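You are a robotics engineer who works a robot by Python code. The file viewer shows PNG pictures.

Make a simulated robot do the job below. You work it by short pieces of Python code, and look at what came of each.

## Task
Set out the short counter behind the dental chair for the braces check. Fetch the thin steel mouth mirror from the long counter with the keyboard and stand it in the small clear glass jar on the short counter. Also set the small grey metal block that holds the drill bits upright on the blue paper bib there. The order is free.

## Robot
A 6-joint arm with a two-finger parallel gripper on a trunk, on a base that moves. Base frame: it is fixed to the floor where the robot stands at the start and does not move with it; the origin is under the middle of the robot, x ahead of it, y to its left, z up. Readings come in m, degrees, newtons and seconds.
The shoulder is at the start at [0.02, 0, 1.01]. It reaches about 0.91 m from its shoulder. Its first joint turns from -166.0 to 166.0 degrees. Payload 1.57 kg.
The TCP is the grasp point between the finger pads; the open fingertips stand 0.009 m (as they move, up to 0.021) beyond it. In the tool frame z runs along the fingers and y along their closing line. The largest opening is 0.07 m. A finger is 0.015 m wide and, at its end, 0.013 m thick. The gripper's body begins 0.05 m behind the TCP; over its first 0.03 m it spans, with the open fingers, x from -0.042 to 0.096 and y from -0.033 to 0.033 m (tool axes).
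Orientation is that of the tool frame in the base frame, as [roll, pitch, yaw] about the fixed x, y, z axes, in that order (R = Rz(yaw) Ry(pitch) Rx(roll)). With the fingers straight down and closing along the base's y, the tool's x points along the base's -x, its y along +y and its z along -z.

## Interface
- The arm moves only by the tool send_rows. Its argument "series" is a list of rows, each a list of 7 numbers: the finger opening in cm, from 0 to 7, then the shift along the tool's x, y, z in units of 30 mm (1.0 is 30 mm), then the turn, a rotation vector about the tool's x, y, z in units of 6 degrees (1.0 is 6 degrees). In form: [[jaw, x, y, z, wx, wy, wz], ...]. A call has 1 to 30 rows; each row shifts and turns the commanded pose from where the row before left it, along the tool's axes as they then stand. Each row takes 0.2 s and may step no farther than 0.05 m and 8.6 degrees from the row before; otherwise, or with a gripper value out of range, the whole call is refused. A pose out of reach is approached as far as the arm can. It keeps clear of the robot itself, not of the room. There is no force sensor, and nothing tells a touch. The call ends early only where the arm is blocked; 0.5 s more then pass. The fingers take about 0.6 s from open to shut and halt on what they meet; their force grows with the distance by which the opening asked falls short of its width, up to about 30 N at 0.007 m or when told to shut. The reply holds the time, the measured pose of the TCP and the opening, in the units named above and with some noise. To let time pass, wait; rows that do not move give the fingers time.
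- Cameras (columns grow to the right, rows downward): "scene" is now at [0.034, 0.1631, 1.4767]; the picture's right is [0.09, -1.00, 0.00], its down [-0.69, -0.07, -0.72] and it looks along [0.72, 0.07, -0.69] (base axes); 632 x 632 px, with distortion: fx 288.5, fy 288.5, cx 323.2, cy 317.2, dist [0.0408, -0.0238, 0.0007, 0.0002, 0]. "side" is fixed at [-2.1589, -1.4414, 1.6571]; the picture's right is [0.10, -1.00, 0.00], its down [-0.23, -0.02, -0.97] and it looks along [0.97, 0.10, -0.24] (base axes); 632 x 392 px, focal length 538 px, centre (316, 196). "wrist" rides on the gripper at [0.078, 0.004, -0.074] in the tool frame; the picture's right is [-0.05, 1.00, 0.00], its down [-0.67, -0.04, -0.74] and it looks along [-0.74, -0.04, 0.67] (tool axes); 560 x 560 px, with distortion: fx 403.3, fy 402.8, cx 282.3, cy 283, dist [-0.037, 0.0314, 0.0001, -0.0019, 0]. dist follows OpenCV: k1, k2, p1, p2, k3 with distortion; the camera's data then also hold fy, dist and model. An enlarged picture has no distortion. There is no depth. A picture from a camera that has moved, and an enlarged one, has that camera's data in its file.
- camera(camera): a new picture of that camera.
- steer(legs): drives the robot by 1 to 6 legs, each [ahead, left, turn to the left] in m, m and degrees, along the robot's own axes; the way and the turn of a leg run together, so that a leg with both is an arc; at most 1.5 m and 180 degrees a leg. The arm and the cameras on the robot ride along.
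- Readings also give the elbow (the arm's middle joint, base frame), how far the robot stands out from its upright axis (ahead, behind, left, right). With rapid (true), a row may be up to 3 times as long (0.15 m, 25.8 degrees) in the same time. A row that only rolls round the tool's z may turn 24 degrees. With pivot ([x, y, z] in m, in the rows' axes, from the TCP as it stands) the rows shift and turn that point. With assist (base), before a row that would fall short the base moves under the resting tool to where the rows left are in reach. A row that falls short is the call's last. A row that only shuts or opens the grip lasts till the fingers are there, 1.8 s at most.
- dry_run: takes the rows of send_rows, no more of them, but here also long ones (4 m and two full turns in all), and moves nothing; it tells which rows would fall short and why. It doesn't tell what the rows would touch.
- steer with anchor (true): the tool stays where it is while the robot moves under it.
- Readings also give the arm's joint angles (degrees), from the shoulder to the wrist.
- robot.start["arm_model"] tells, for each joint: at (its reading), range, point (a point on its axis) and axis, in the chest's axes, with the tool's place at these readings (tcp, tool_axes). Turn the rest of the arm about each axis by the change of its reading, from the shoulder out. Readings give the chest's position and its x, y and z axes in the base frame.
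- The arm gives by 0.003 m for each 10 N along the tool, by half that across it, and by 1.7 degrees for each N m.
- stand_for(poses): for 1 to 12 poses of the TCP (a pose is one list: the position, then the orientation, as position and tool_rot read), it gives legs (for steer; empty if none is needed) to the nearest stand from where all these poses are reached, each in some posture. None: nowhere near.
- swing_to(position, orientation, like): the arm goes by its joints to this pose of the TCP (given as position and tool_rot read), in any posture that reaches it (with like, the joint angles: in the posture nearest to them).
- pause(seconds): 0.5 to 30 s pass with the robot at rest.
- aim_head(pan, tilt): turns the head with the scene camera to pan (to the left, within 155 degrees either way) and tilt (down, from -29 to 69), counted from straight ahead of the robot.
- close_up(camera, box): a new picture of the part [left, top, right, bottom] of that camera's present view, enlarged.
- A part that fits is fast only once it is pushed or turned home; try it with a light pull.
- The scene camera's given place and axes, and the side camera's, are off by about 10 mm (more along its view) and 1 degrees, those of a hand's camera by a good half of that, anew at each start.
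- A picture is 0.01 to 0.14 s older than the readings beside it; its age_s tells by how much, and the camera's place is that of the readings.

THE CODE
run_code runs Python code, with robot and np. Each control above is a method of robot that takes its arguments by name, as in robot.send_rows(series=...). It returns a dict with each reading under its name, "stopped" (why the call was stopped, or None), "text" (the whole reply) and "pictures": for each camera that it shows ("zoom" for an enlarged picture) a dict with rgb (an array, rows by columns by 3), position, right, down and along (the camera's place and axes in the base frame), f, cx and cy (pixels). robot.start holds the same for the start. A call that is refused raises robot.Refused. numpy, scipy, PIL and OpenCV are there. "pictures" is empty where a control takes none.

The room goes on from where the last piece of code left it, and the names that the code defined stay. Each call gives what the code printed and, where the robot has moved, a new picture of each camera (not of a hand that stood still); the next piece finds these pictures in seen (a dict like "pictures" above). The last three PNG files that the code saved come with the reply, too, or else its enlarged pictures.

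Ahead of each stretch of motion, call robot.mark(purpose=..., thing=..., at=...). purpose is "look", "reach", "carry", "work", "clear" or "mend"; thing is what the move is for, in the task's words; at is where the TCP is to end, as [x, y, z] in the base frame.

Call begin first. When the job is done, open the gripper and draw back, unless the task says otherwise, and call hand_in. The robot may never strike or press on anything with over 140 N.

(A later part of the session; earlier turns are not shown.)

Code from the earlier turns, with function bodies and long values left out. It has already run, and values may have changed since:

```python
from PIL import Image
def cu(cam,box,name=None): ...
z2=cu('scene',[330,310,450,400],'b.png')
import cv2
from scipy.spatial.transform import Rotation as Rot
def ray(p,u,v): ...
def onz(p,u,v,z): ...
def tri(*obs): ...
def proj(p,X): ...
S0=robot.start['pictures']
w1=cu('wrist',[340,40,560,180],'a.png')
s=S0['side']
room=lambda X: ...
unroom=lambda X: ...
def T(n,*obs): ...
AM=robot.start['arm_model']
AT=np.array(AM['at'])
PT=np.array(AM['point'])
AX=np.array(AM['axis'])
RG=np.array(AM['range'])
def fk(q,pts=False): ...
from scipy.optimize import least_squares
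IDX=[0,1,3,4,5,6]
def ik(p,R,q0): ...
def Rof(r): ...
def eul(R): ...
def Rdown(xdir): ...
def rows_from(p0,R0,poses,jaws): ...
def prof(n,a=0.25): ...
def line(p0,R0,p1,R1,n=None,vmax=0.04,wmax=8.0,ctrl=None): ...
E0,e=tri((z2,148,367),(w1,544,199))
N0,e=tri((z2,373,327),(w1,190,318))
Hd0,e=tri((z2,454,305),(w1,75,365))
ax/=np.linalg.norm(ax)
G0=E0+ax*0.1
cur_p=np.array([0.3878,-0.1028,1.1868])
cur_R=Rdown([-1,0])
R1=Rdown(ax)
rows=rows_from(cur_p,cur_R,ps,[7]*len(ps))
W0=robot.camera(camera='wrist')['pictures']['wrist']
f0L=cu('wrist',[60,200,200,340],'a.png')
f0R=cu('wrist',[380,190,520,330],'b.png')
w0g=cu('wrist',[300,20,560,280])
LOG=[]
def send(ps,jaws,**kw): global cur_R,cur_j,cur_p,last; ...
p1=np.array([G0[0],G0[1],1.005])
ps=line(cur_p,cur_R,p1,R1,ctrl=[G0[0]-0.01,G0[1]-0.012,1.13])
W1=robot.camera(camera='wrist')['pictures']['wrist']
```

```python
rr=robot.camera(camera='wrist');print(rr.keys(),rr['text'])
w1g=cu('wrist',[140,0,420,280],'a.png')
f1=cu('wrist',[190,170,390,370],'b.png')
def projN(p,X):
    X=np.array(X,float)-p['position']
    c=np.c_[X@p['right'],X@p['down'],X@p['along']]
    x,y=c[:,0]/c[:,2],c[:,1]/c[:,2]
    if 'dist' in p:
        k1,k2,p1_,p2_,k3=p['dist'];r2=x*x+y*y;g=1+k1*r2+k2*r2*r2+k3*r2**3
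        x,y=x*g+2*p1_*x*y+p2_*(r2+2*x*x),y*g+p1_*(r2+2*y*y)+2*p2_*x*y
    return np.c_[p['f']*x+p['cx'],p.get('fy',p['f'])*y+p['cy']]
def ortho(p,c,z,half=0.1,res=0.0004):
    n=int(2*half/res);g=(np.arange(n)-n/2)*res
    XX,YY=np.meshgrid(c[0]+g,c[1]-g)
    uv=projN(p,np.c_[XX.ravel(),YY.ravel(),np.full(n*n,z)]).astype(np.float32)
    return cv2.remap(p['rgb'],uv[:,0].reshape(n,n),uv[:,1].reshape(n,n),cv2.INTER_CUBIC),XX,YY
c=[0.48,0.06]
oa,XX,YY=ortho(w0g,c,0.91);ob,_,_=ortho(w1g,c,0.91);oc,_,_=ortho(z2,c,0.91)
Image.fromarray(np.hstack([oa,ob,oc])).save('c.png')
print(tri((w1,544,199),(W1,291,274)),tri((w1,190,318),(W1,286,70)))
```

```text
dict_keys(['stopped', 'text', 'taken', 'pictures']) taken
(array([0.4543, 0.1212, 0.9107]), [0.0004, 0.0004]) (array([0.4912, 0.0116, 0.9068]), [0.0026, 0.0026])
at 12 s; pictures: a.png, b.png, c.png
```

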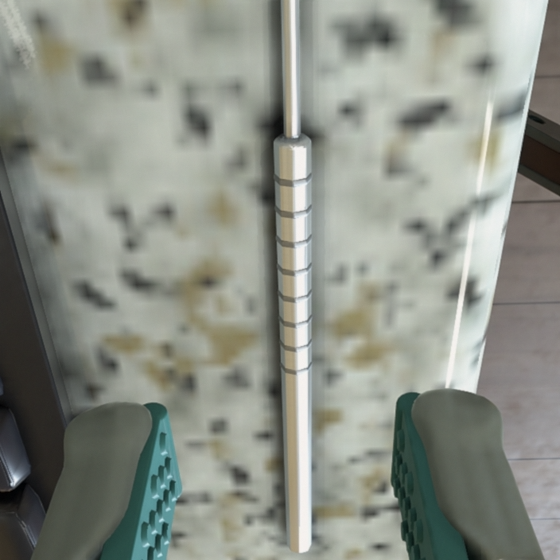

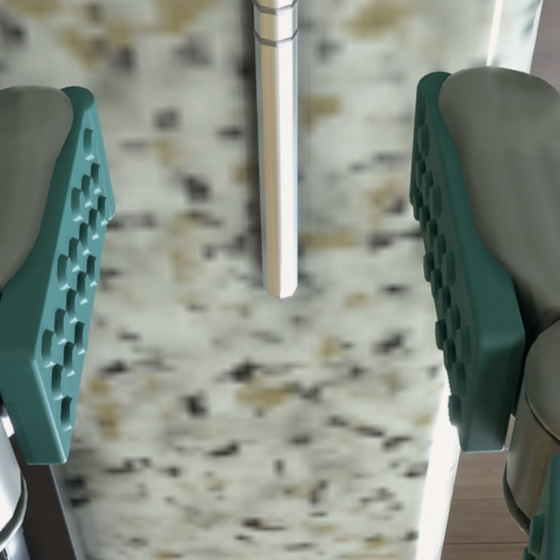

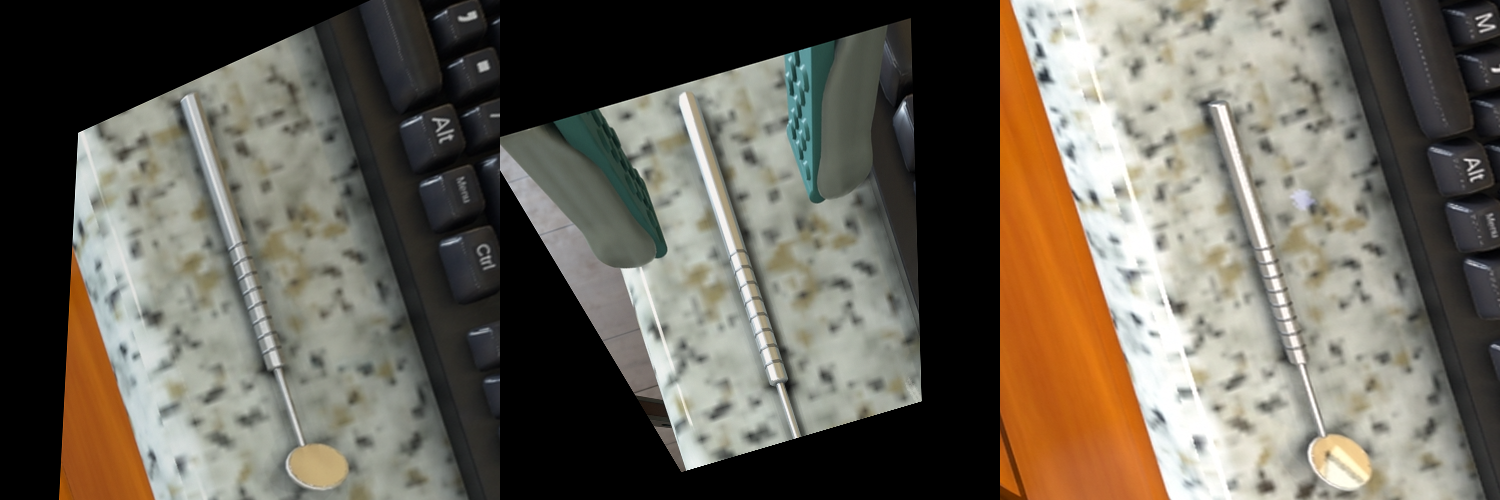

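```python
def gray(a): 
    g=cv2.cvtColor(a,cv2.COLOR_RGB2GRAY).astype(np.float32);return cv2.GaussianBlur(g,(0,0),1.0)-cv2.GaussianBlur(g,(0,0),12)
def match(pa,pb,c,z,half=0.1,res=0.0004,ok=None,w=16,sr=22,thr=0.8,step=14):
    oa,XX,YY=ortho(pa,c,z,half,res);ob,_,_=ortho(pb,c,z,half,res)
    ga,gb=gray(oa),gray(ob);out=[];n=len(ga)
    for i in range(w+sr,n-w-sr,step):
        for j in range(w+sr,n-w-sr,step):
            X=np.array([XX[i,j],YY[i,j],z])
            if ok and not ok(X): continue
            if (oa[i-w:i+w+1,j-w:j+w+1].sum(2)==0).any(): continue
            m=cv2.matchTemplate(gb[i-w-sr:i+w+sr+1,j-w-sr:j+w+sr+1],ga[i-w:i+w+1,j-w:j+w+1],cv2.TM_CCOEFF_NORMED)
            _,mx,_,(a,b)=cv2.minMaxLoc(m)
            if mx<thr or a in(0,2*sr) or b in(0,2*sr): continue
            da=0.5*(m[b,a-1]-m[b,a+1])/(m[b,a-1]-2*m[b,a]+m[b,a+1]);db=0.5*(m[b-1,a]-m[b+1,a])/(m[b-1,a]-2*m[b,a]+m[b+1,a])
            X2=X+[(a+da-sr)*res,-(b+db-sr)*res,0]
            out.append((projN(pa,X[None])[0],projN(pb,X2[None])[0],X,X2-X,mx))
    return out
nrm=np.array([-ax[1],ax[0],0])
def okf(X):
    d=(X-G0)@nrm;return 0.011<abs(d)<0.036
M01=match(w0g,w1g,c,0.914,ok=okf,step=9,thr=0.82)
print(len(M01))
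for m in M01[::4]: print(m[2],m[3],round(m[4],2))
# nominal mount
Rt0=Rof(robot.start);pt0=np.array(robot.start['position'])
def camR(p): return np.c_[p['right'],p['down'],p['along']]
print(Rt0.T@(S0['wrist']['position']-pt0),Rt0.T@camR(S0['wrist']))
Rc_n=Rt0.T@camR(S0['wrist']);tc_n=np.array([0.078,0.004,-0.074])
for p in (W0,W1):
    Rt=camR(p)@Rc_n.T;print(p['position']-Rt@tc_n,eul(Rt))
```

```text
348
[0.4816 0.1268 0.914 ] [ 0.0058 -0.004   0.    ] 0.97
[0.478  0.1232 0.914 ] [ 0.0058 -0.0036  0.    ] 0.97
[0.4744 0.1196 0.914 ] [ 0.0056 -0.0038  0.    ] 0.98
[0.4672 0.116  0.914 ] [ 0.0053 -0.0042  0.    ] 0.93
[0.4816 0.116  0.914 ] [ 0.0059 -0.004   0.    ] 0.99
[0.478  0.1124 0.914 ] [ 0.0057 -0.004   0.    ] 1.0
[0.4456 0.1088 0.914 ] [ 0.0032 -0.0051  0.    ] 0.9
[0.4816 0.1088 0.914 ] [ 0.0058 -0.004   0.    ] 0.99
[0.442  0.1052 0.914 ] [ 0.0046 -0.0041  0.    ] 0.96
[0.4816 0.1052 0.914 ] [ 0.0057 -0.0041  0.    ] 0.99
[0.4384 0.1016 0.914 ] [ 0.0051 -0.0039  0.    ] 0.95
[0.478  0.1016 0.914 ] [ 0.0057 -0.0042  0.    ] 0.99
[0.442 0.098 0.914] [ 0.0047 -0.0044  0.    ] 0.91
[0.478 0.098 0.914] [ 0.0057 -0.0043  0.    ] 0.99
[0.4492 0.0944 0.914 ] [ 0.0031 -0.0047  0.    ] 0.85
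[0.4492 0.0908 0.914 ] [ 0.0044 -0.0051  0.    ] 0.86
[0.4888 0.0908 0.914 ] [ 0.0059 -0.0046  0.    ] 0.93
[0.4816 0.0872 0.914 ] [ 0.0057 -0.0047  0.    ] 0.99
[0.4528 0.0836 0.914 ] [ 0.0037 -0.0057  0.    ] 0.88
[0.4528 0.08   0.914 ] [ 0.0043 -0.0053  0.    ] 0.94
[0.4888 0.08   0.914 ] [ 0.0058 -0.0049  0.    ] 0.97
[0.4816 0.0764 0.914 ] [ 0.0049 -0.0054  0.    ] 0.83
[0.496  0.0764 0.914 ] [ 0.006 -0.006  0.   ] 0.84
[0.4852 0.0728 0.914 ] [ 0.006  -0.0049  0.    ] 0.98
[0.4996 0.0728 0.914 ] [ 0.0059 -0.0051  0.    ] 0.99
[0.4564 0.0692 0.914 ] [ 0.0043 -0.0054  0.    ] 0.95
[0.4924 0.0692 0.914 ] [ 0.0059 -0.0051  0.    ] 0.99
[0.5068 0.0692 0.914 ] [ 0.0061 -0.0051  0.    ] 0.99
[0.4888 0.0656 0.914 ] [ 0.0059 -0.005   0.    ] 0.99
[0.5032 0.0656 0.914 ] [ 0.006  -0.0051  0.    ] 0.99
[0.4564 0.062  0.914 ] [ 0.0051 -0.0052  0.    ] 0.96
[0.4996 0.062  0.914 ] [ 0.0059 -0.0052  0.    ] 0.99
[0.4492 0.0584 0.914 ] [ 0.0057 -0.0052  0.    ] 0.85
[0.4888 0.0584 0.914 ] [ 0.006 -0.005  0.   ] 0.88
[0.5032 0.0584 0.914 ] [ 0.006  -0.0053  0.    ] 0.99
[0.4492 0.0548 0.914 ] [ 0.0053 -0.0052  0.    ] 0.92
[0.4924 0.0548 0.914 ] [ 0.0058 -0.0053  0.    ] 0.95
[0.5068 0.0548 0.914 ] [ 0.0062 -0.0055  0.    ] 1.0
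[0.4492 0.0512 0.914 ] [ 0.005  -0.0053  0.    ] 0.96
[0.4924 0.0512 0.914 ] [ 0.0056 -0.0055  0.    ] 0.97
[0.5068 0.0512 0.914 ] [ 0.0062 -0.0055  0.    ] 1.0
[0.4456 0.0476 0.914 ] [ 0.0051 -0.0053  0.    ] 0.94
[0.46   0.0476 0.914 ] [ 0.0052 -0.0053  0.    ] 0.96
[0.4996 0.0476 0.914 ] [ 0.0058 -0.0055  0.    ] 0.99
[0.514  0.0476 0.914 ] [ 0.0062 -0.0055  0.    ] 0.99
[0.4528 0.044  0.914 ] [ 0.0052 -0.0053  0.    ] 0.98
[0.496 0.044 0.914] [ 0.0059 -0.0054  0.    ] 0.98
[0.5104 0.044  0.914 ] [ 0.0062 -0.0055  0.    ] 0.99
[0.4492 0.0404 0.914 ] [ 0.0052 -0.0054  0.    ] 0.97
[0.4636 0.0404 0.914 ] [ 0.0052 -0.0057  0.    ] 0.97
[0.5068 0.0404 0.914 ] [ 0.0061 -0.0057  0.    ] 0.99
[0.4492 0.0368 0.914 ] [ 0.0053 -0.0055  0.    ] 0.98
[0.4636 0.0368 0.914 ] [ 0.0053 -0.0057  0.    ] 0.97
[0.5032 0.0368 0.914 ] [ 0.006  -0.0058  0.    ] 0.99
[0.5176 0.0368 0.914 ] [ 0.0061 -0.0057  0.    ] 0.99
[0.4564 0.0332 0.914 ] [ 0.0053 -0.0057  0.    ] 0.99
[0.4996 0.0332 0.914 ] [ 0.006  -0.0058  0.    ] 0.97
[0.514  0.0332 0.914 ] [ 0.0061 -0.0057  0.    ] 0.99
[0.4528 0.0296 0.914 ] [ 0.0052 -0.0058  0.    ] 0.99
[0.4672 0.0296 0.914 ] [ 0.0054 -0.0058  0.    ] 0.91
[0.5104 0.0296 0.914 ] [ 0.0061 -0.0058  0.    ] 0.99
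[0.5248 0.0296 0.914 ] [ 0.0062 -0.0059  0.    ] 0.98
[0.4636 0.026  0.914 ] [ 0.0053 -0.0059  0.    ] 0.98
[0.5068 0.026  0.914 ] [ 0.0061 -0.006   0.    ] 0.98
[0.5212 0.026  0.914 ] [ 0.0063 -0.006   0.    ] 0.97
[0.46   0.0224 0.914 ] [ 0.0053 -0.0059  0.    ] 1.0
[0.4744 0.0224 0.914 ] [ 0.0028 -0.0039  0.    ] 0.85
[0.514  0.0224 0.914 ] [ 0.006  -0.0063  0.    ] 0.98
[0.4528 0.0188 0.914 ] [ 0.0053 -0.006   0.    ] 0.99
[0.4672 0.0188 0.914 ] [ 0.0056 -0.0061  0.    ] 0.96
[0.5068 0.0188 0.914 ] [ 0.006  -0.0063  0.    ] 1.0
[0.5212 0.0188 0.914 ] [ 0.0063 -0.0062  0.    ] 0.98
[0.46   0.0152 0.914 ] [ 0.0053 -0.006   0.    ] 1.0
[0.4744 0.0152 0.914 ] [ 0.0048 -0.0064  0.    ] 0.87
[0.514  0.0152 0.914 ] [ 0.0061 -0.0062  0.    ] 0.98
[0.5284 0.0152 0.914 ] [ 0.0061 -0.006   0.    ] 0.97
[0.4672 0.0116 0.914 ] [ 0.0054 -0.0062  0.    ] 0.98
[0.5068 0.0116 0.914 ] [ 0.006  -0.0063  0.    ] 0.99
[0.5212 0.0116 0.914 ] [ 0.0061 -0.0061  0.    ] 0.97
[0.46  0.008 0.914] [ 0.0053 -0.0063  0.    ] 0.99
[0.4744 0.008  0.914 ] [ 0.0055 -0.0063  0.    ] 0.98
[0.5176 0.008  0.914 ] [ 0.006  -0.0062  0.    ] 0.83
[0.4708 0.0044 0.914 ] [ 0.0054 -0.0063  0.    ] 0.99
[0.4636 0.0008 0.914 ] [ 0.0053 -0.0064  0.    ] 1.0
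[0.478  0.0008 0.914 ] [ 0.0056 -0.0065  0.    ] 0.98
[ 0.4744 -0.0028  0.914 ] [ 0.0056 -0.0065  0.    ] 0.98
[ 0.4672 -0.0064  0.914 ] [ 0.0058 -0.006   0.    ] 0.9
[ 0.0781  0.0049 -0.0736] [[-0.0526 -0.6676 -0.7427]
 [ 0.9986 -0.0344 -0.0398]
 [ 0.0011 -0.7437  0.6685]]
[ 0.3877 -0.1019  1.1863] [-179.9745   -0.0393  179.9993]
[0.4888 0.0237 1.0067] [179.6569   0.0489 -70.5086]
at 12 s; pictures: none, as the robot has not moved
```

```python
tc_n=np.array([0.0781,0.0045,-0.0738])
def toolpose(p):
    Rt=camR(p)@Rc_n.T;return p['position']-Rt@tc_n,Rt
def corr(p,x):
    pt,Rt=toolpose(p);Rc=Rt@Rot.from_rotvec(x[:3]).as_matrix()@Rc_n
    q=dict(p);q['position']=pt+Rt@(tc_n+x[3:6]);q['right'],q['down'],q['along']=Rc.T;return q
def intool(p,x):
    Rc=Rot.from_rotvec(x[:3]).as_matrix()@Rc_n
    q=dict(p);q['position']=tc_n+x[3:6];q['right'],q['down'],q['along']=Rc.T;return q
def onzN(p,uv,z):
    d=np.c_[(uv[:,0]-p['cx'])/p['f'],(uv[:,1]-p['cy'])/p['f'],np.ones(len(uv))]@camR(p).T
    return p['position']+d*((z-p['position'][2])/d[:,2])[:,None]
good=[m for m in M01 if m[4]>0.965];A01=np.array([m[0] for m in good]);B01=np.array([m[1] for m in good])
FO=[(f0L,(322,143),1,-1,0),(f0L,(383,308),-1,-1,0),(f0R,(181,135),1,1,0),(f0R,(136,308),-1,1,0),
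    (f1,(95,96),1,-1,1),(f1,(115,212),-1,-1,1),(f1,(416,82),1,1,1),(f1,(410,200),-1,1,1)]
OP=[0.0698,0.0303]
for p,uv,sx,sy,k in FO:
    o,d=ray(intool(p,np.zeros(6)),*uv);print(sx,sy,k,o+d*(sy*OP[k]/2-o[1])/d[1])
def res(x,pr=False):
    z=x[6];w,dy,zt0,zt1=x[7:11]
    a=onzN(corr(w0g,x),A01,z);b=onzN(corr(w1g,x),B01,z)
    d=(a-b)[:,:2]-x[11:13]
    r=[d.ravel()/0.0002/3]
    fr=[]
    for p,uv,sx,sy,k in FO:
        X=np.array([sx*w/2,sy*(OP[k]/2+dy),(zt0,zt1)[k]])
        fr+=list((proj(intool(p,x),X)-uv)/4)
    r+=[fr,x[:3]/np.radians(0.5),x[3:6]/0.004,[(w-0.015)/0.001,dy/0.001,(zt0-0.0085)/0.0006],x[11:13]/0.001]
    if pr: print(d.std(0),np.array(fr)*4)
    return np.concatenate(r)
x0=np.r_[np.zeros(6),0.91,0.015,0,0.009,0.02,0,0]
o=least_squares(res,x0,x_scale=0.001);XC=o.x;print(np.degrees(XC[:3]),XC[3:]);res(XC,True)
print(np.sqrt(np.diag(np.linalg.inv(o.jac.T@o.jac))))
for n,uv in dict(end=(300,549),neck=(293,143),g1=(293,181),g8=(297,370)).items():
    print(n,onz(corr(w1g,XC),*uv,XC[6]+0.003))
```

```text
1 -1 0 [ 0.0126 -0.0349  0.0029]
-1 -1 0 [-0.0017 -0.0349  0.0019]
1 1 0 [ 0.0157  0.0349 -0.0003]
-1 1 0 [ 0.0013  0.0349 -0.0006]
1 -1 1 [ 0.0114 -0.0152  0.0161]
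-1 -1 1 [-0.0028 -0.0152  0.0147]
1 1 1 [0.018  0.0152 0.0073]
-1 1 1 [0.0051 0.0152 0.0062]
[-0.1788  0.1769  0.1478] [-0.007  -0.0008  0.0069  0.912   0.0149  0.      0.0083  0.0196 -0.0008
 -0.    ]
[0.0001 0.0001] [-3.7162  0.7214  3.9088 -1.0752  0.5401  0.9158 -0.346  -1.5347 -1.7479
  0.2998  1.592   0.4476 -0.0432 -0.7277 -1.1333  0.0556]
[0.0014 0.0014 0.0039 0.0006 0.0004 0.0008 0.0009 0.0003 0.0002 0.0006
 0.0007 0.0008 0.0007]
end [0.4566 0.1156 0.915 ]
neck [0.4907 0.01   0.915 ]
g1 [0.4887 0.0166 0.915 ]
g8 [0.4753 0.0575 0.915 ]
at 12 s; pictures: none, as the robot has not moved
```

```python
ZC=XC[6]
E=onz(corr(w1g,XC),300,549,ZC+0.003);N=onz(corr(w1g,XC),293,143,ZC+0.003)
ax=(N-E)/np.linalg.norm(N-E);G=E+ax*0.101;print(G,ax)
Rg=Rdown(ax)
ps=line(cur_p,cur_R,[G[0],G[1],0.940],Rg,n=6)
r=send(ps,list(np.linspace(3.0,2.2,6)))
W2=robot.camera(camera='wrist')['pictures']['wrist'];print(toolpose(W2)[0],eul(toolpose(W2)[1]))
w2g=cu('wrist',[140,60,420,340],'a.png')
sc2=cu('scene',[315,280,395,360],'b.png')
```

```text
[0.4876 0.0195 0.915 ] [ 0.3075 -0.9516  0.    ]
stopped None t 13.1 pos [0.488, 0.0176, 0.9414] cmd [0.4876 0.0195 0.94  ] rot [179.8, 0.0, -72.0] cmd [180.       0.     -72.0931] open 0.0219 q [-2.1, 21.4, 0.0, 108.2, 0.1, 50.6, -106.0]
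[0.4876 0.0176 0.942 ] [179.7313   0.1064 -71.9585]
at 13 s; pictures: scene, wrist, side, a.png, b.png
```

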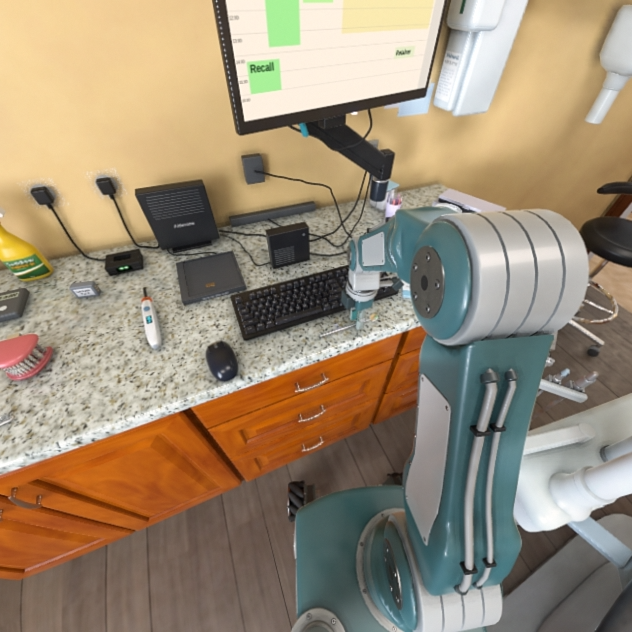

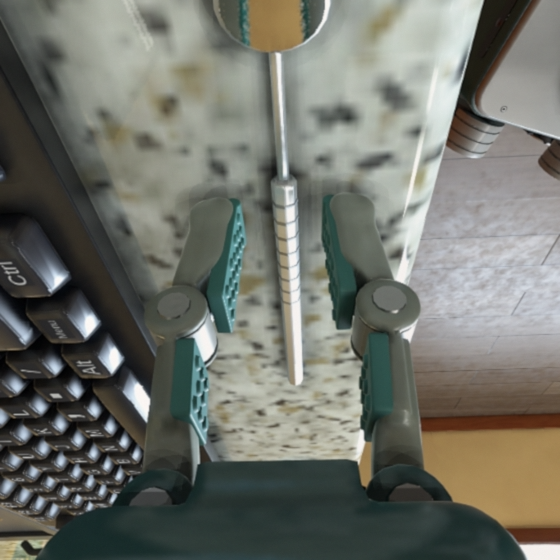

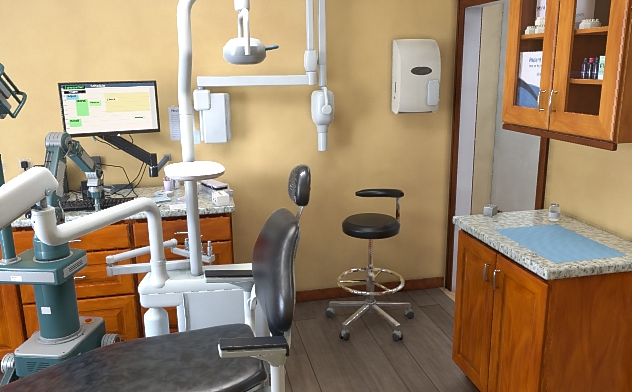

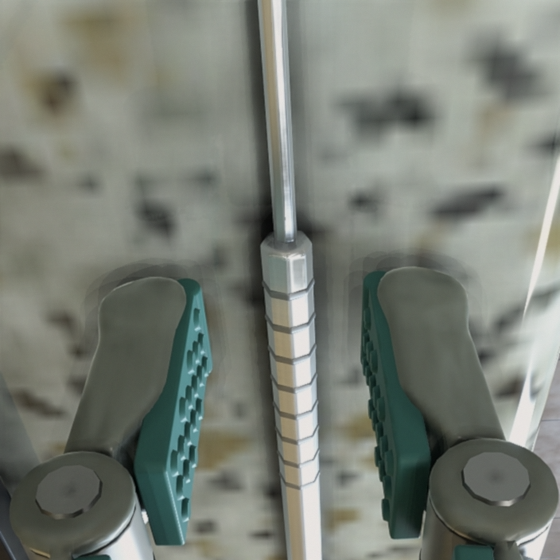

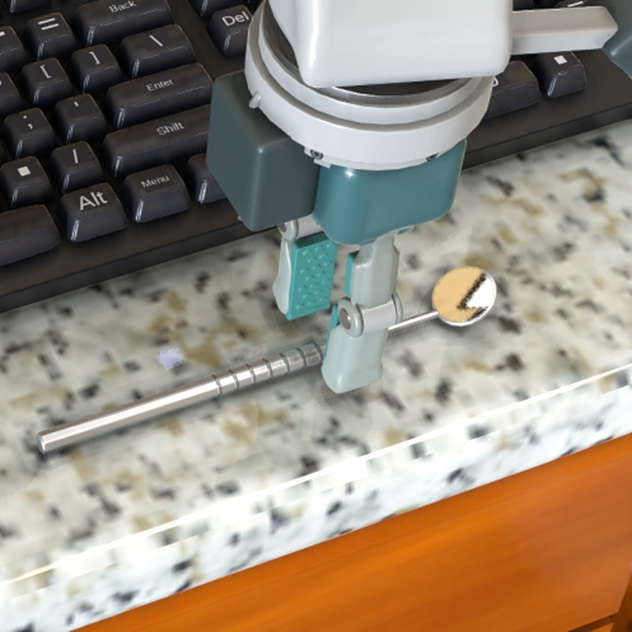

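```python
a,b=corr(w1g,XC),corr(w2g,XC)
def okg(X):
    d=(X-G)@nrm;l=(X-G)@ax;return 0.009<abs(d)<0.03 and 0.012<l<0.04
M12=match(a,b,G,ZC,half=0.06,res=0.0002,ok=okg,w=20,sr=15,step=10,thr=0.9)
print(len(M12))
Z=np.array([tri((a,*m[0]),(b,*m[1]))[0] for m in M12]);print(np.median(Z[:,2]),Z[:,2].std(),np.median([m[3] for m in M12],0))
print('neck',tri((a,293,137),(b,286,239)))
print('end',tri((a,300,551),(corr(W2,XC),296,384)))
pt,Rt=toolpose(w2g)
for uv in ((286,250),(299,550)): print(Rt.T@(onz(b,*uv,ZC+0.003)-pt))
print('dia',np.linalg.norm(onz(b,263,290,ZC+0.003)-onz(b,315,288,ZC+0.003)))
it=intool(w2g,XC)
for uv,sy in (((201,286),-1),((213,362),-1),((364,277),1),((360,355),1)):
    o_,d=ray(it,*uv);print(o_+d*(sy*0.0219/2-o_[1])/d[1])
```

```text
135
0.9094179029570232 0.00168653636444953 [-0.0015 -0.0009  0.    ]
neck (array([0.4901, 0.0094, 0.9134]), [0.0008, 0.0008])
end (array([0.4563, 0.1136, 0.9175]), [0.0009, 0.0009])
[0.0078 0.0008 0.027 ]
[-0.0645 -0.0004  0.0271]
dia 0.007503426563844032
[ 0.0059 -0.011   0.0222]
[-0.0078 -0.011   0.022 ]
[0.0084 0.0109 0.0191]
[-0.0084  0.0109  0.0229]
at 13 s; pictures: none, as the robot has not moved
```

```python
W2c=corr(W2,XC)
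a0=corr(w0g,XC)
def okh(X):
    d=(X-G)@nrm;l=(X-G)@ax;return 0.011<abs(d)<0.034 and 0.014<l<0.045
M02=match(a0,b,G,ZC,half=0.07,res=0.0003,ok=okh,w=16,sr=12,step=6,thr=0.93)
print(len(M02))
for nm,M,pa in (('02',M02,a0),('12',M12,a)):
    A=np.array([m[0] for m in M]);B=np.array([m[1] for m in M])
    def rs(x):
        P=onzN(pa,A,x[0])[:,:2];Q=onzN(b,B,x[0])[:,:2];cc=Q.mean(0);cs,sn=np.cos(x[3]),np.sin(x[3])
        return (P-((Q-cc)@np.array([[cs,sn],[-sn,cs]])+cc)-x[1:3]).ravel()
    oo=least_squares(rs,[0.912,0,0,0],x_scale=0.001,loss='soft_l1',f_scale=0.0001);print(nm,oo.x,oo.fun.std(),'tcp above counter',pt[2]-oo.x[0])
for i in range(3): print(toolpose(robot.camera(camera='wrist')['pictures']['wrist'])[0])
```

```text
166
02 [ 0.9124  0.0004  0.0009 -0.0009] 0.00010423087529188968 tcp above counter 0.029613939327589267
12 [ 0.913   0.0015  0.0011 -0.0003] 8.790909324930009e-05 tcp above counter 0.029038114810162052
[0.4876 0.0176 0.942 ]
[0.4876 0.0176 0.942 ]
[0.4876 0.0176 0.942 ]
at 13 s; pictures: none, as the robot has not moved
```

```python
ps=line(cur_p,cur_R,cur_p+[0,0,-0.008]-ax*0.0015,Rg,n=2)
ps+=[ps[-1]]*2
r=send(ps,[2.2,2.2,2.2,0])
W3=robot.camera(camera='wrist')['pictures']['wrist'];print(toolpose(W3)[0],eul(toolpose(W3)[1]))
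w3g=cu('wrist',[200,130,380,310],'a.png')
sc3=cu('scene',[335,295,390,350],'b.png')
```

```text
stopped None t 14.4 pos [0.488, 0.0189, 0.9349] cmd [0.4872 0.0209 0.932 ] rot [179.9, -0.1, -71.9] cmd [180.       0.     -72.0931] open 0.007 q [-2.4, 22.0, 0.0, 108.7, 0.0, 49.4, -105.7]
[0.4871 0.0204 0.9343] [179.7961   0.111  -71.9403]
at 14 s; pictures: scene, wrist, side, a.png, b.png
```

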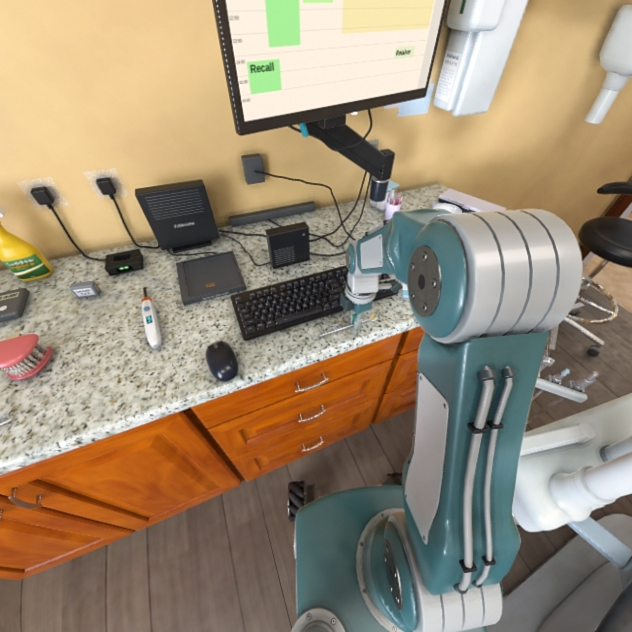

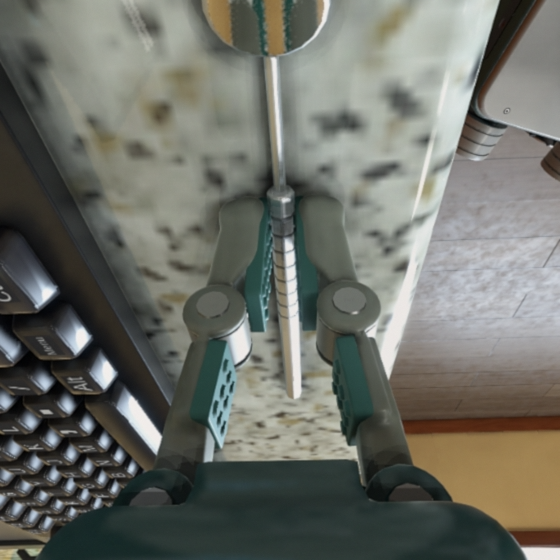

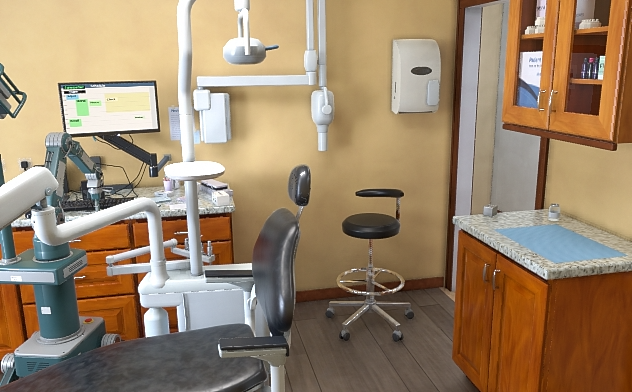

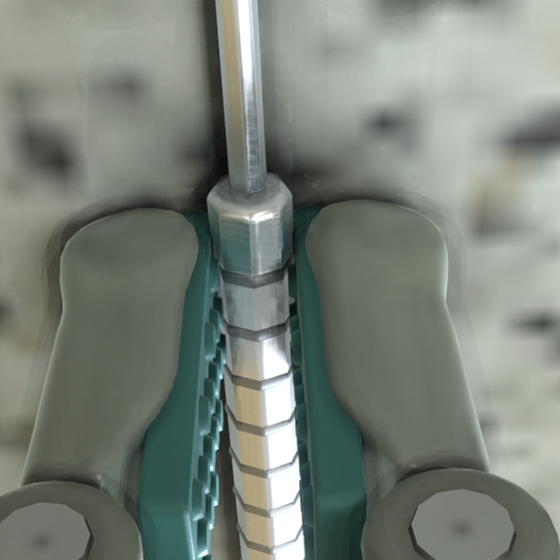

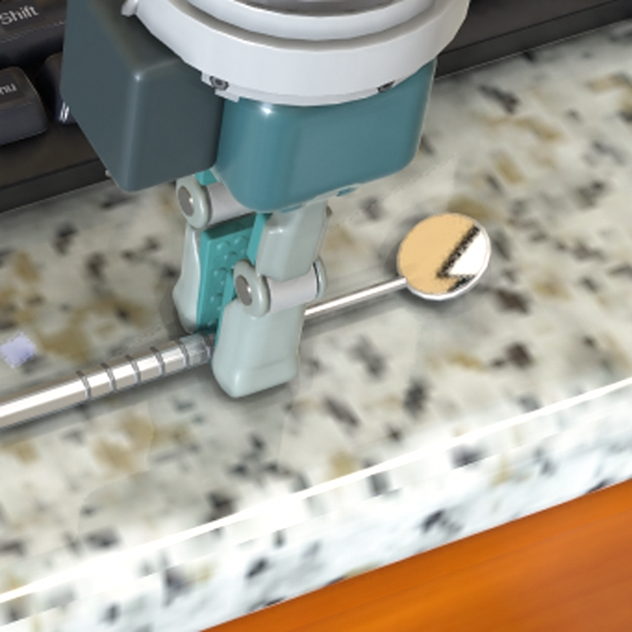

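```python
pc=np.array([0.35,-0.06,1.15])
robot.mark(purpose="carry",thing="mouth mirror",at=[float(x) for x in pc])
ps=line(cur_p,cur_R,pc,Rg,n=13,ctrl=[cur_p[0],cur_p[1],1.13])
r=send(ps,0)
print(r['stands out'],r['elbow'])
w4g=cu('wrist',[200,130,380,310],'a.png')
robot.mark(purpose="look",thing="way to the short counter",at=[float(x) for x in pc])
r=robot.aim_head(pan=125,tilt=42)
H3=robot.camera(camera='scene')['pictures']['scene']
```

```text
stopped None t 17.5 pos [0.349, -0.059, 1.1529] cmd [ 0.35 -0.06  1.15] rot [179.8, -0.1, -72.0] cmd [180.       0.     -72.0931] open 0.0 q [10.3, -9.8, 0.0, 110.5, 0.0, 79.5, -118.3]
[0.395, 0.37, 0.32, 0.327] [-0.0041, 0.0027, 1.3731]
at 20 s; pictures: scene, wrist, side, a.png
```

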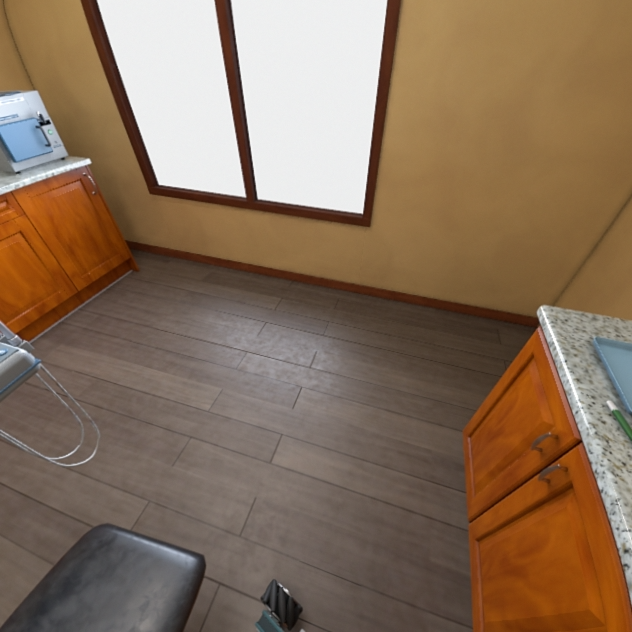

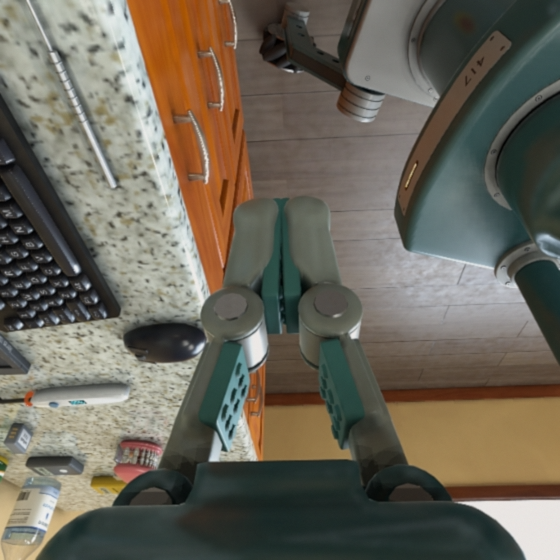

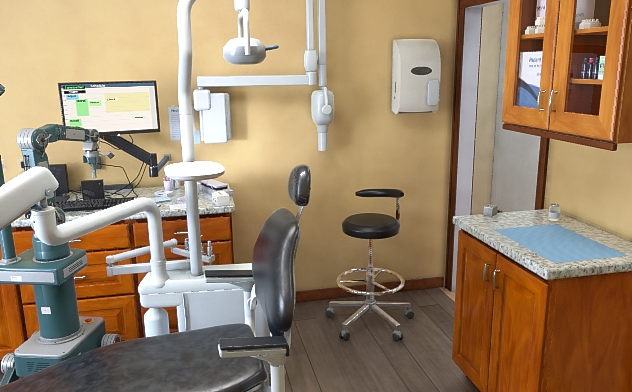

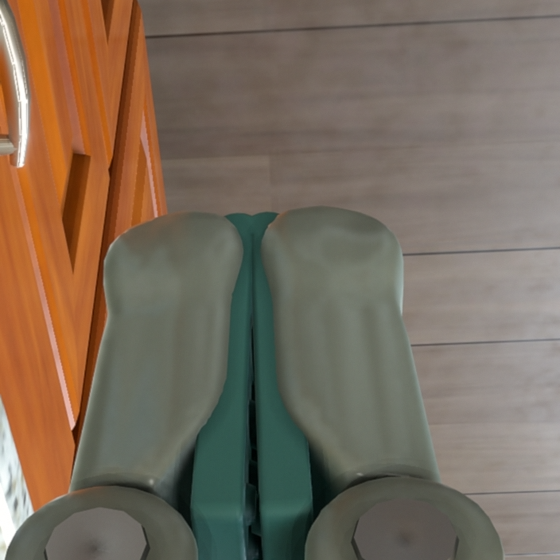

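```python
W4=robot.camera(camera='wrist')['pictures']['wrist']
w4m=cu('wrist',[0,0,200,200],'a.png')
W4c=corr(W4,XC)
print('end',onz(W4c,114,186,ZC+0.0035),'neck',onz(W4c,53,52,ZC+0.0035),'before',E,N)
it=intool(w3g,XC)
print('gap at grip',toolpose(w3g)[0][2]-ZC)
im=Image.fromarray(w3g['rgb']).resize((1120,1120),Image.BICUBIC)
from PIL import ImageDraw
d=ImageDraw.Draw(im)
for z,col in ((0.015,'blue'),(0.018,'green'),(0.021,'red')):
    for sy in (-1,1):
        u,v=proj(it,[0.0075,sy*0.0035,z])*2;d.ellipse([u-3,v-3,u+3,v+3],fill=col)
im.save('b.png')
it=intool(w4g,XC)
for uv in ((251,215),(250,228)):
    o_,d=ray(it,*uv);print(o_+d*(0.0075-o_[0])/d[0])
```

```text
end [0.4582 0.1087 0.9155] neck [0.4938 0.0057 0.9155] before [0.4566 0.1156 0.915 ] [0.4907 0.01   0.915 ]
gap at grip 0.022330359622171447
[0.0075 0.     0.0207]
[ 0.0075 -0.      0.0189]
at 20 s; pictures: a.png, b.png
```

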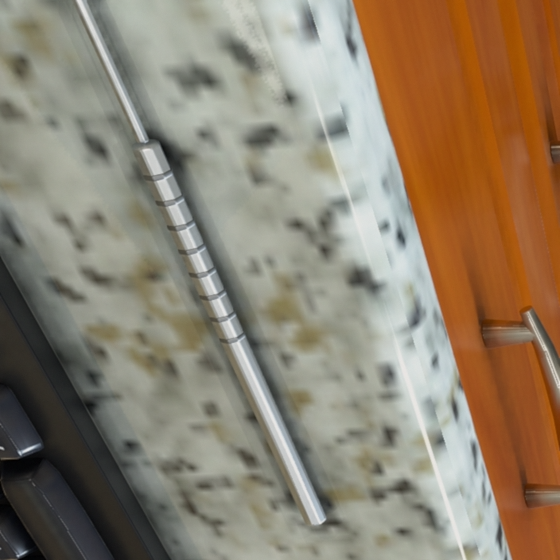

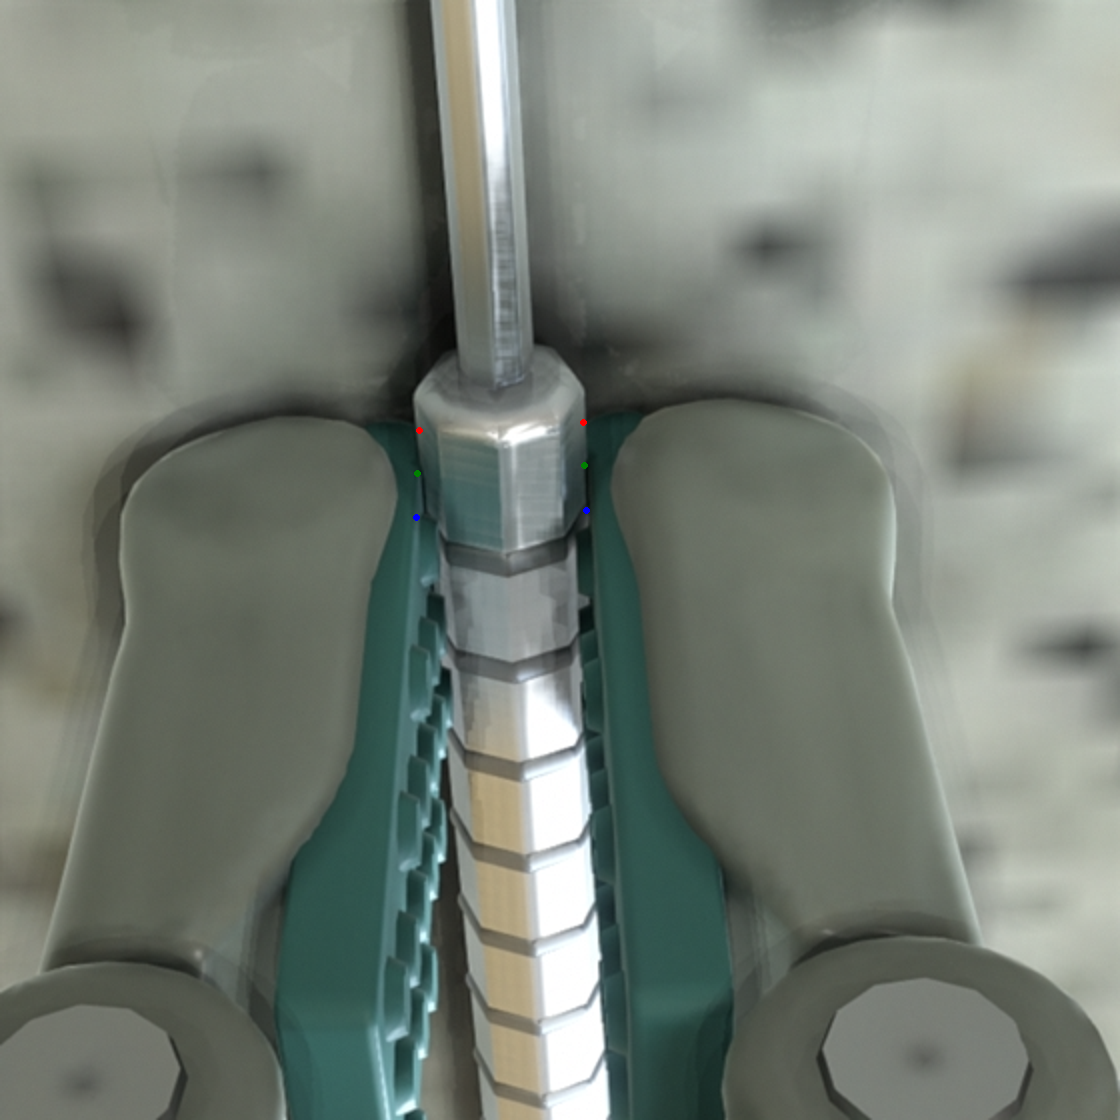

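```python
c=[0.478,0.05]
ims=[ortho(corr(p,XC),c,ZC+0.003,half=0.09,res=0.0003)[0] for p in (w0g,w1g,w4m)]
Image.fromarray(np.hstack(ims)).save('a.png')
M14=match(corr(w1g,XC),corr(w4m,XC),c,ZC,ok=okf,step=9,thr=0.95);print(len(M14),np.median([m[3] for m in M14],0))
Image.fromarray(sc3['rgb']).resize((1264,1264),Image.BICUBIC).crop((250,400,1050,900)).save('b.png')
for r in LOG: print(r['text'][:200].replace('\n',' | '))
```

```text
189 [-0.0004 -0.0019  0.    ]
time: 11.5 | position: [0.4881, 0.0245, 1.0082] | tool_rot: [179.5, 0.0, -70.5] | opening: 0.0303 | joint angles: [-2.9, 16.6, 0.0, 103.5, -0.1, 60.2, -106.6] | elbow: [0.1586, 0.0066, 1.345] | joints allow a tur
time: 13.1 | position: [0.488, 0.0176, 0.9414] | tool_rot: [179.8, 0.0, -72.0] | opening: 0.0219 | joint angles: [-2.1, 21.4, 0.0, 108.2, 0.1, 50.6, -106.0] | elbow: [0.1869, 0.0035, 1.3323] | joints allow a turn
time: 14.4 | position: [0.488, 0.0189, 0.9349] | tool_rot: [179.9, -0.1, -71.9] | opening: 0.007 | joint angles: [-2.4, 22.0, 0.0, 108.7, 0.0, 49.4, -105.7] | elbow: [0.1924, 0.0086, 1.3332] | joints allow a turn
time: 17.5 | position: [0.349, -0.059, 1.1529] | tool_rot: [179.8, -0.1, -72.0] | opening: 0.0 | joint angles: [10.3, -9.8, 0.0, 110.5, 0.0, 79.5, -118.3] | elbow: [-0.0041, 0.0027, 1.3731] | joints allow a turn
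at 20 s; pictures: a.png, b.png
```

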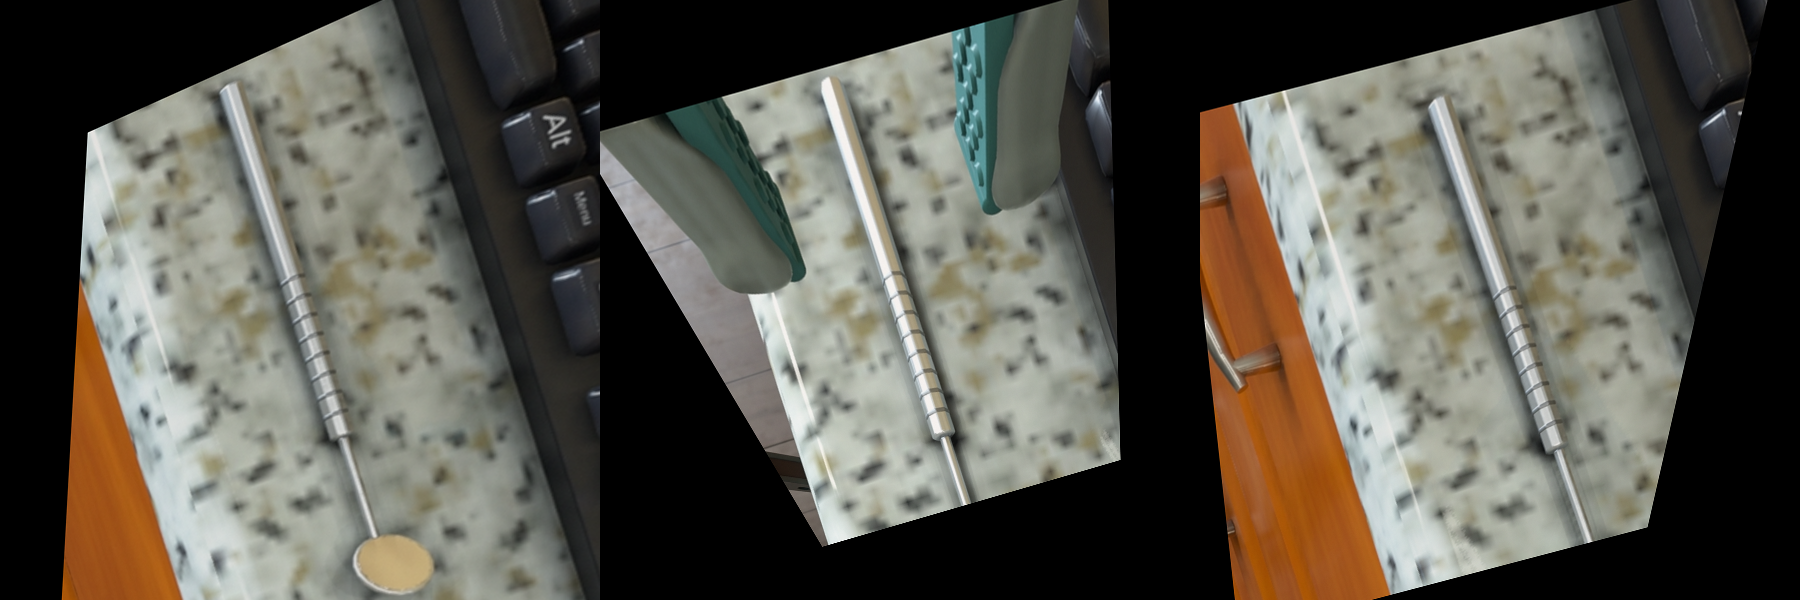

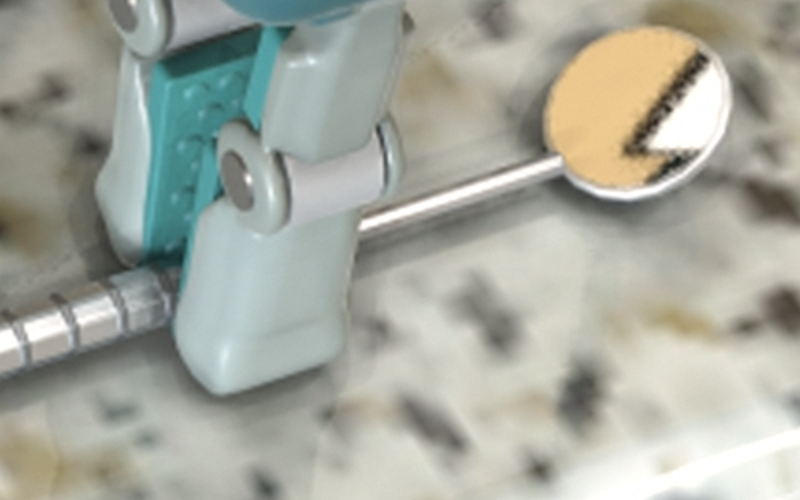

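```python
off=np.array([0.0004,0.0019,0])
E2=onz(corr(w4m,XC),316,520,ZC+0.0035)+off;N2=onz(corr(w4m,XC),148,148,ZC+0.0035)+off
ax2=(N2-E2)/np.linalg.norm(N2-E2);print(E2,N2,ax2,np.linalg.norm(N2-E2))
G2=N2-ax2*0.029;Rg=Rdown(ax2);tgt=np.array([G2[0],G2[1],0.9292]);print(tgt)
robot.mark(purpose="mend",thing="mouth mirror",at=[float(x) for x in tgt])
robot.aim_head(pan=-5,tilt=48)
ps=line(cur_p,cur_R,[G2[0],G2[1],0.945],Rg,n=12,ctrl=[G2[0],G2[1],1.13])
ps+=[(np.array([G2[0],G2[1],z]),Rg) for z in (0.937,0.932,0.9292)]
r=send(ps,[0.7,1.4]+[2.0]*13)
W5=robot.camera(camera='wrist')['pictures']['wrist'];print(toolpose(W5)[0],eul(toolpose(W5)[1]))
w5g=cu('wrist',[200,130,380,310],'a.png')
sc5=cu('scene',[328,298,383,353],'b.png')
```

```text
[0.4596 0.1107 0.9155] [0.4946 0.0081 0.9155] [ 0.3223 -0.9466  0.    ] 0.10843030559068333
[0.4852 0.0355 0.9292]
stopped None t 25.6 pos [0.4858, 0.0351, 0.9345] cmd [0.4852 0.0355 0.9292] rot [-179.9, 0.1, -71.3] cmd [-180.       0.     -71.197] open 0.02 q [-4.1, 21.7, 0.0, 109.1, 0.2, 49.1, -104.6]
[0.4856 0.0351 0.9354] [179.9687   0.219  -71.551 ]
at 26 s; pictures: scene, wrist, side, a.png, b.png
```

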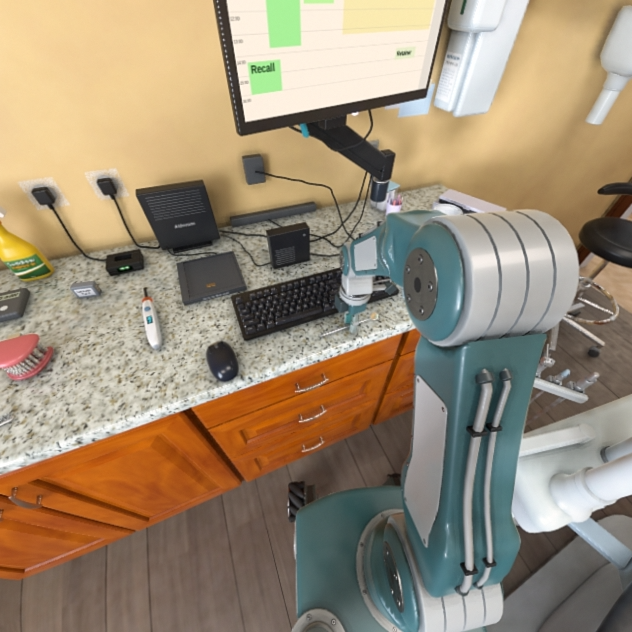

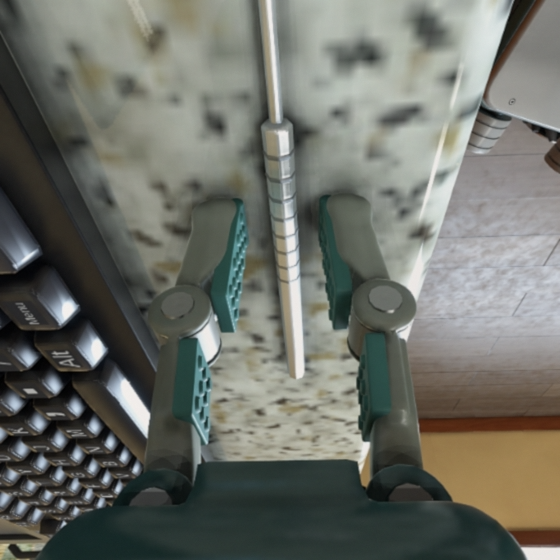

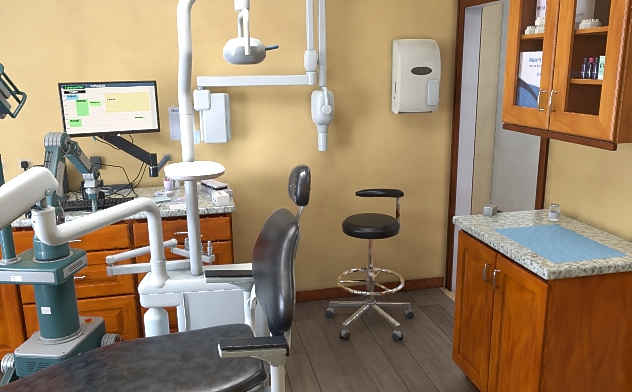

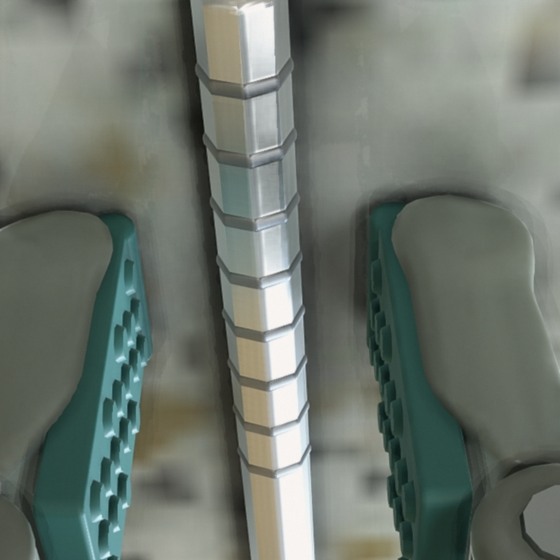

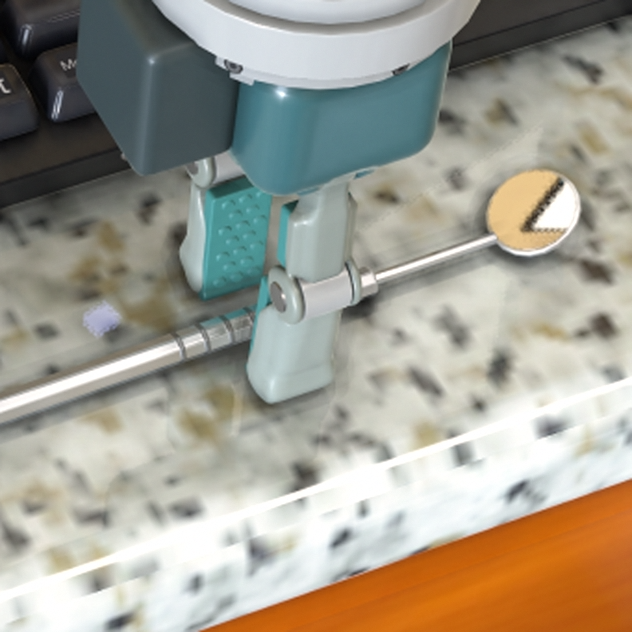

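```python
pp=cur_p+[0,0,0.0015]
r=send([(pp,Rg)]*5,[2.0,0,0,0,0])
W6=robot.camera(camera='wrist')['pictures']['wrist'];print(toolpose(W6)[0],eul(toolpose(W6)[1]))
w6g=cu('wrist',[200,130,380,310],'a.png')
sc6=cu('scene',[328,298,383,353],'b.png')
print(r['text'])
```

```text
stopped None t 27.1 pos [0.4858, 0.0351, 0.9344] cmd [0.4852 0.0355 0.9307] rot [180.0, 0.0, -71.3] cmd [-180.       0.     -71.197] open 0.0068 q [-4.1, 21.8, 0.0, 109.0, 0.1, 49.2, -104.5]
[0.4857 0.0351 0.9352] [179.894    0.1104 -71.5351]
time: 27.1
position: [0.4858, 0.0351, 0.9344]
tool_rot: [180.0, 0.0, -71.3]
opening: 0.0068
joint angles: [-4.1, 21.8, 0.0, 109.0, 0.1, 49.2, -104.5]
elbow: [0.184, 0.0105, 1.3332]
joints allow a turn about the tool's z of: [270.0, -60.0]
robot x, y, heading: [-0.0012, -0.0009, 0.3]
stands out: [0.534, 0.37, 0.32, 0.327]
chest position: [0.0011, 0.0009, 1.0089]
chest axes: [[1.0, 0.0, -0.0009], [0.0, 1.0, -0.0009], [0.0009, 0.0009, 1.0]]
head pan, tilt: [-5.0, 48.0]
at 27 s; pictures: scene, wrist, side, a.png, b.png
```

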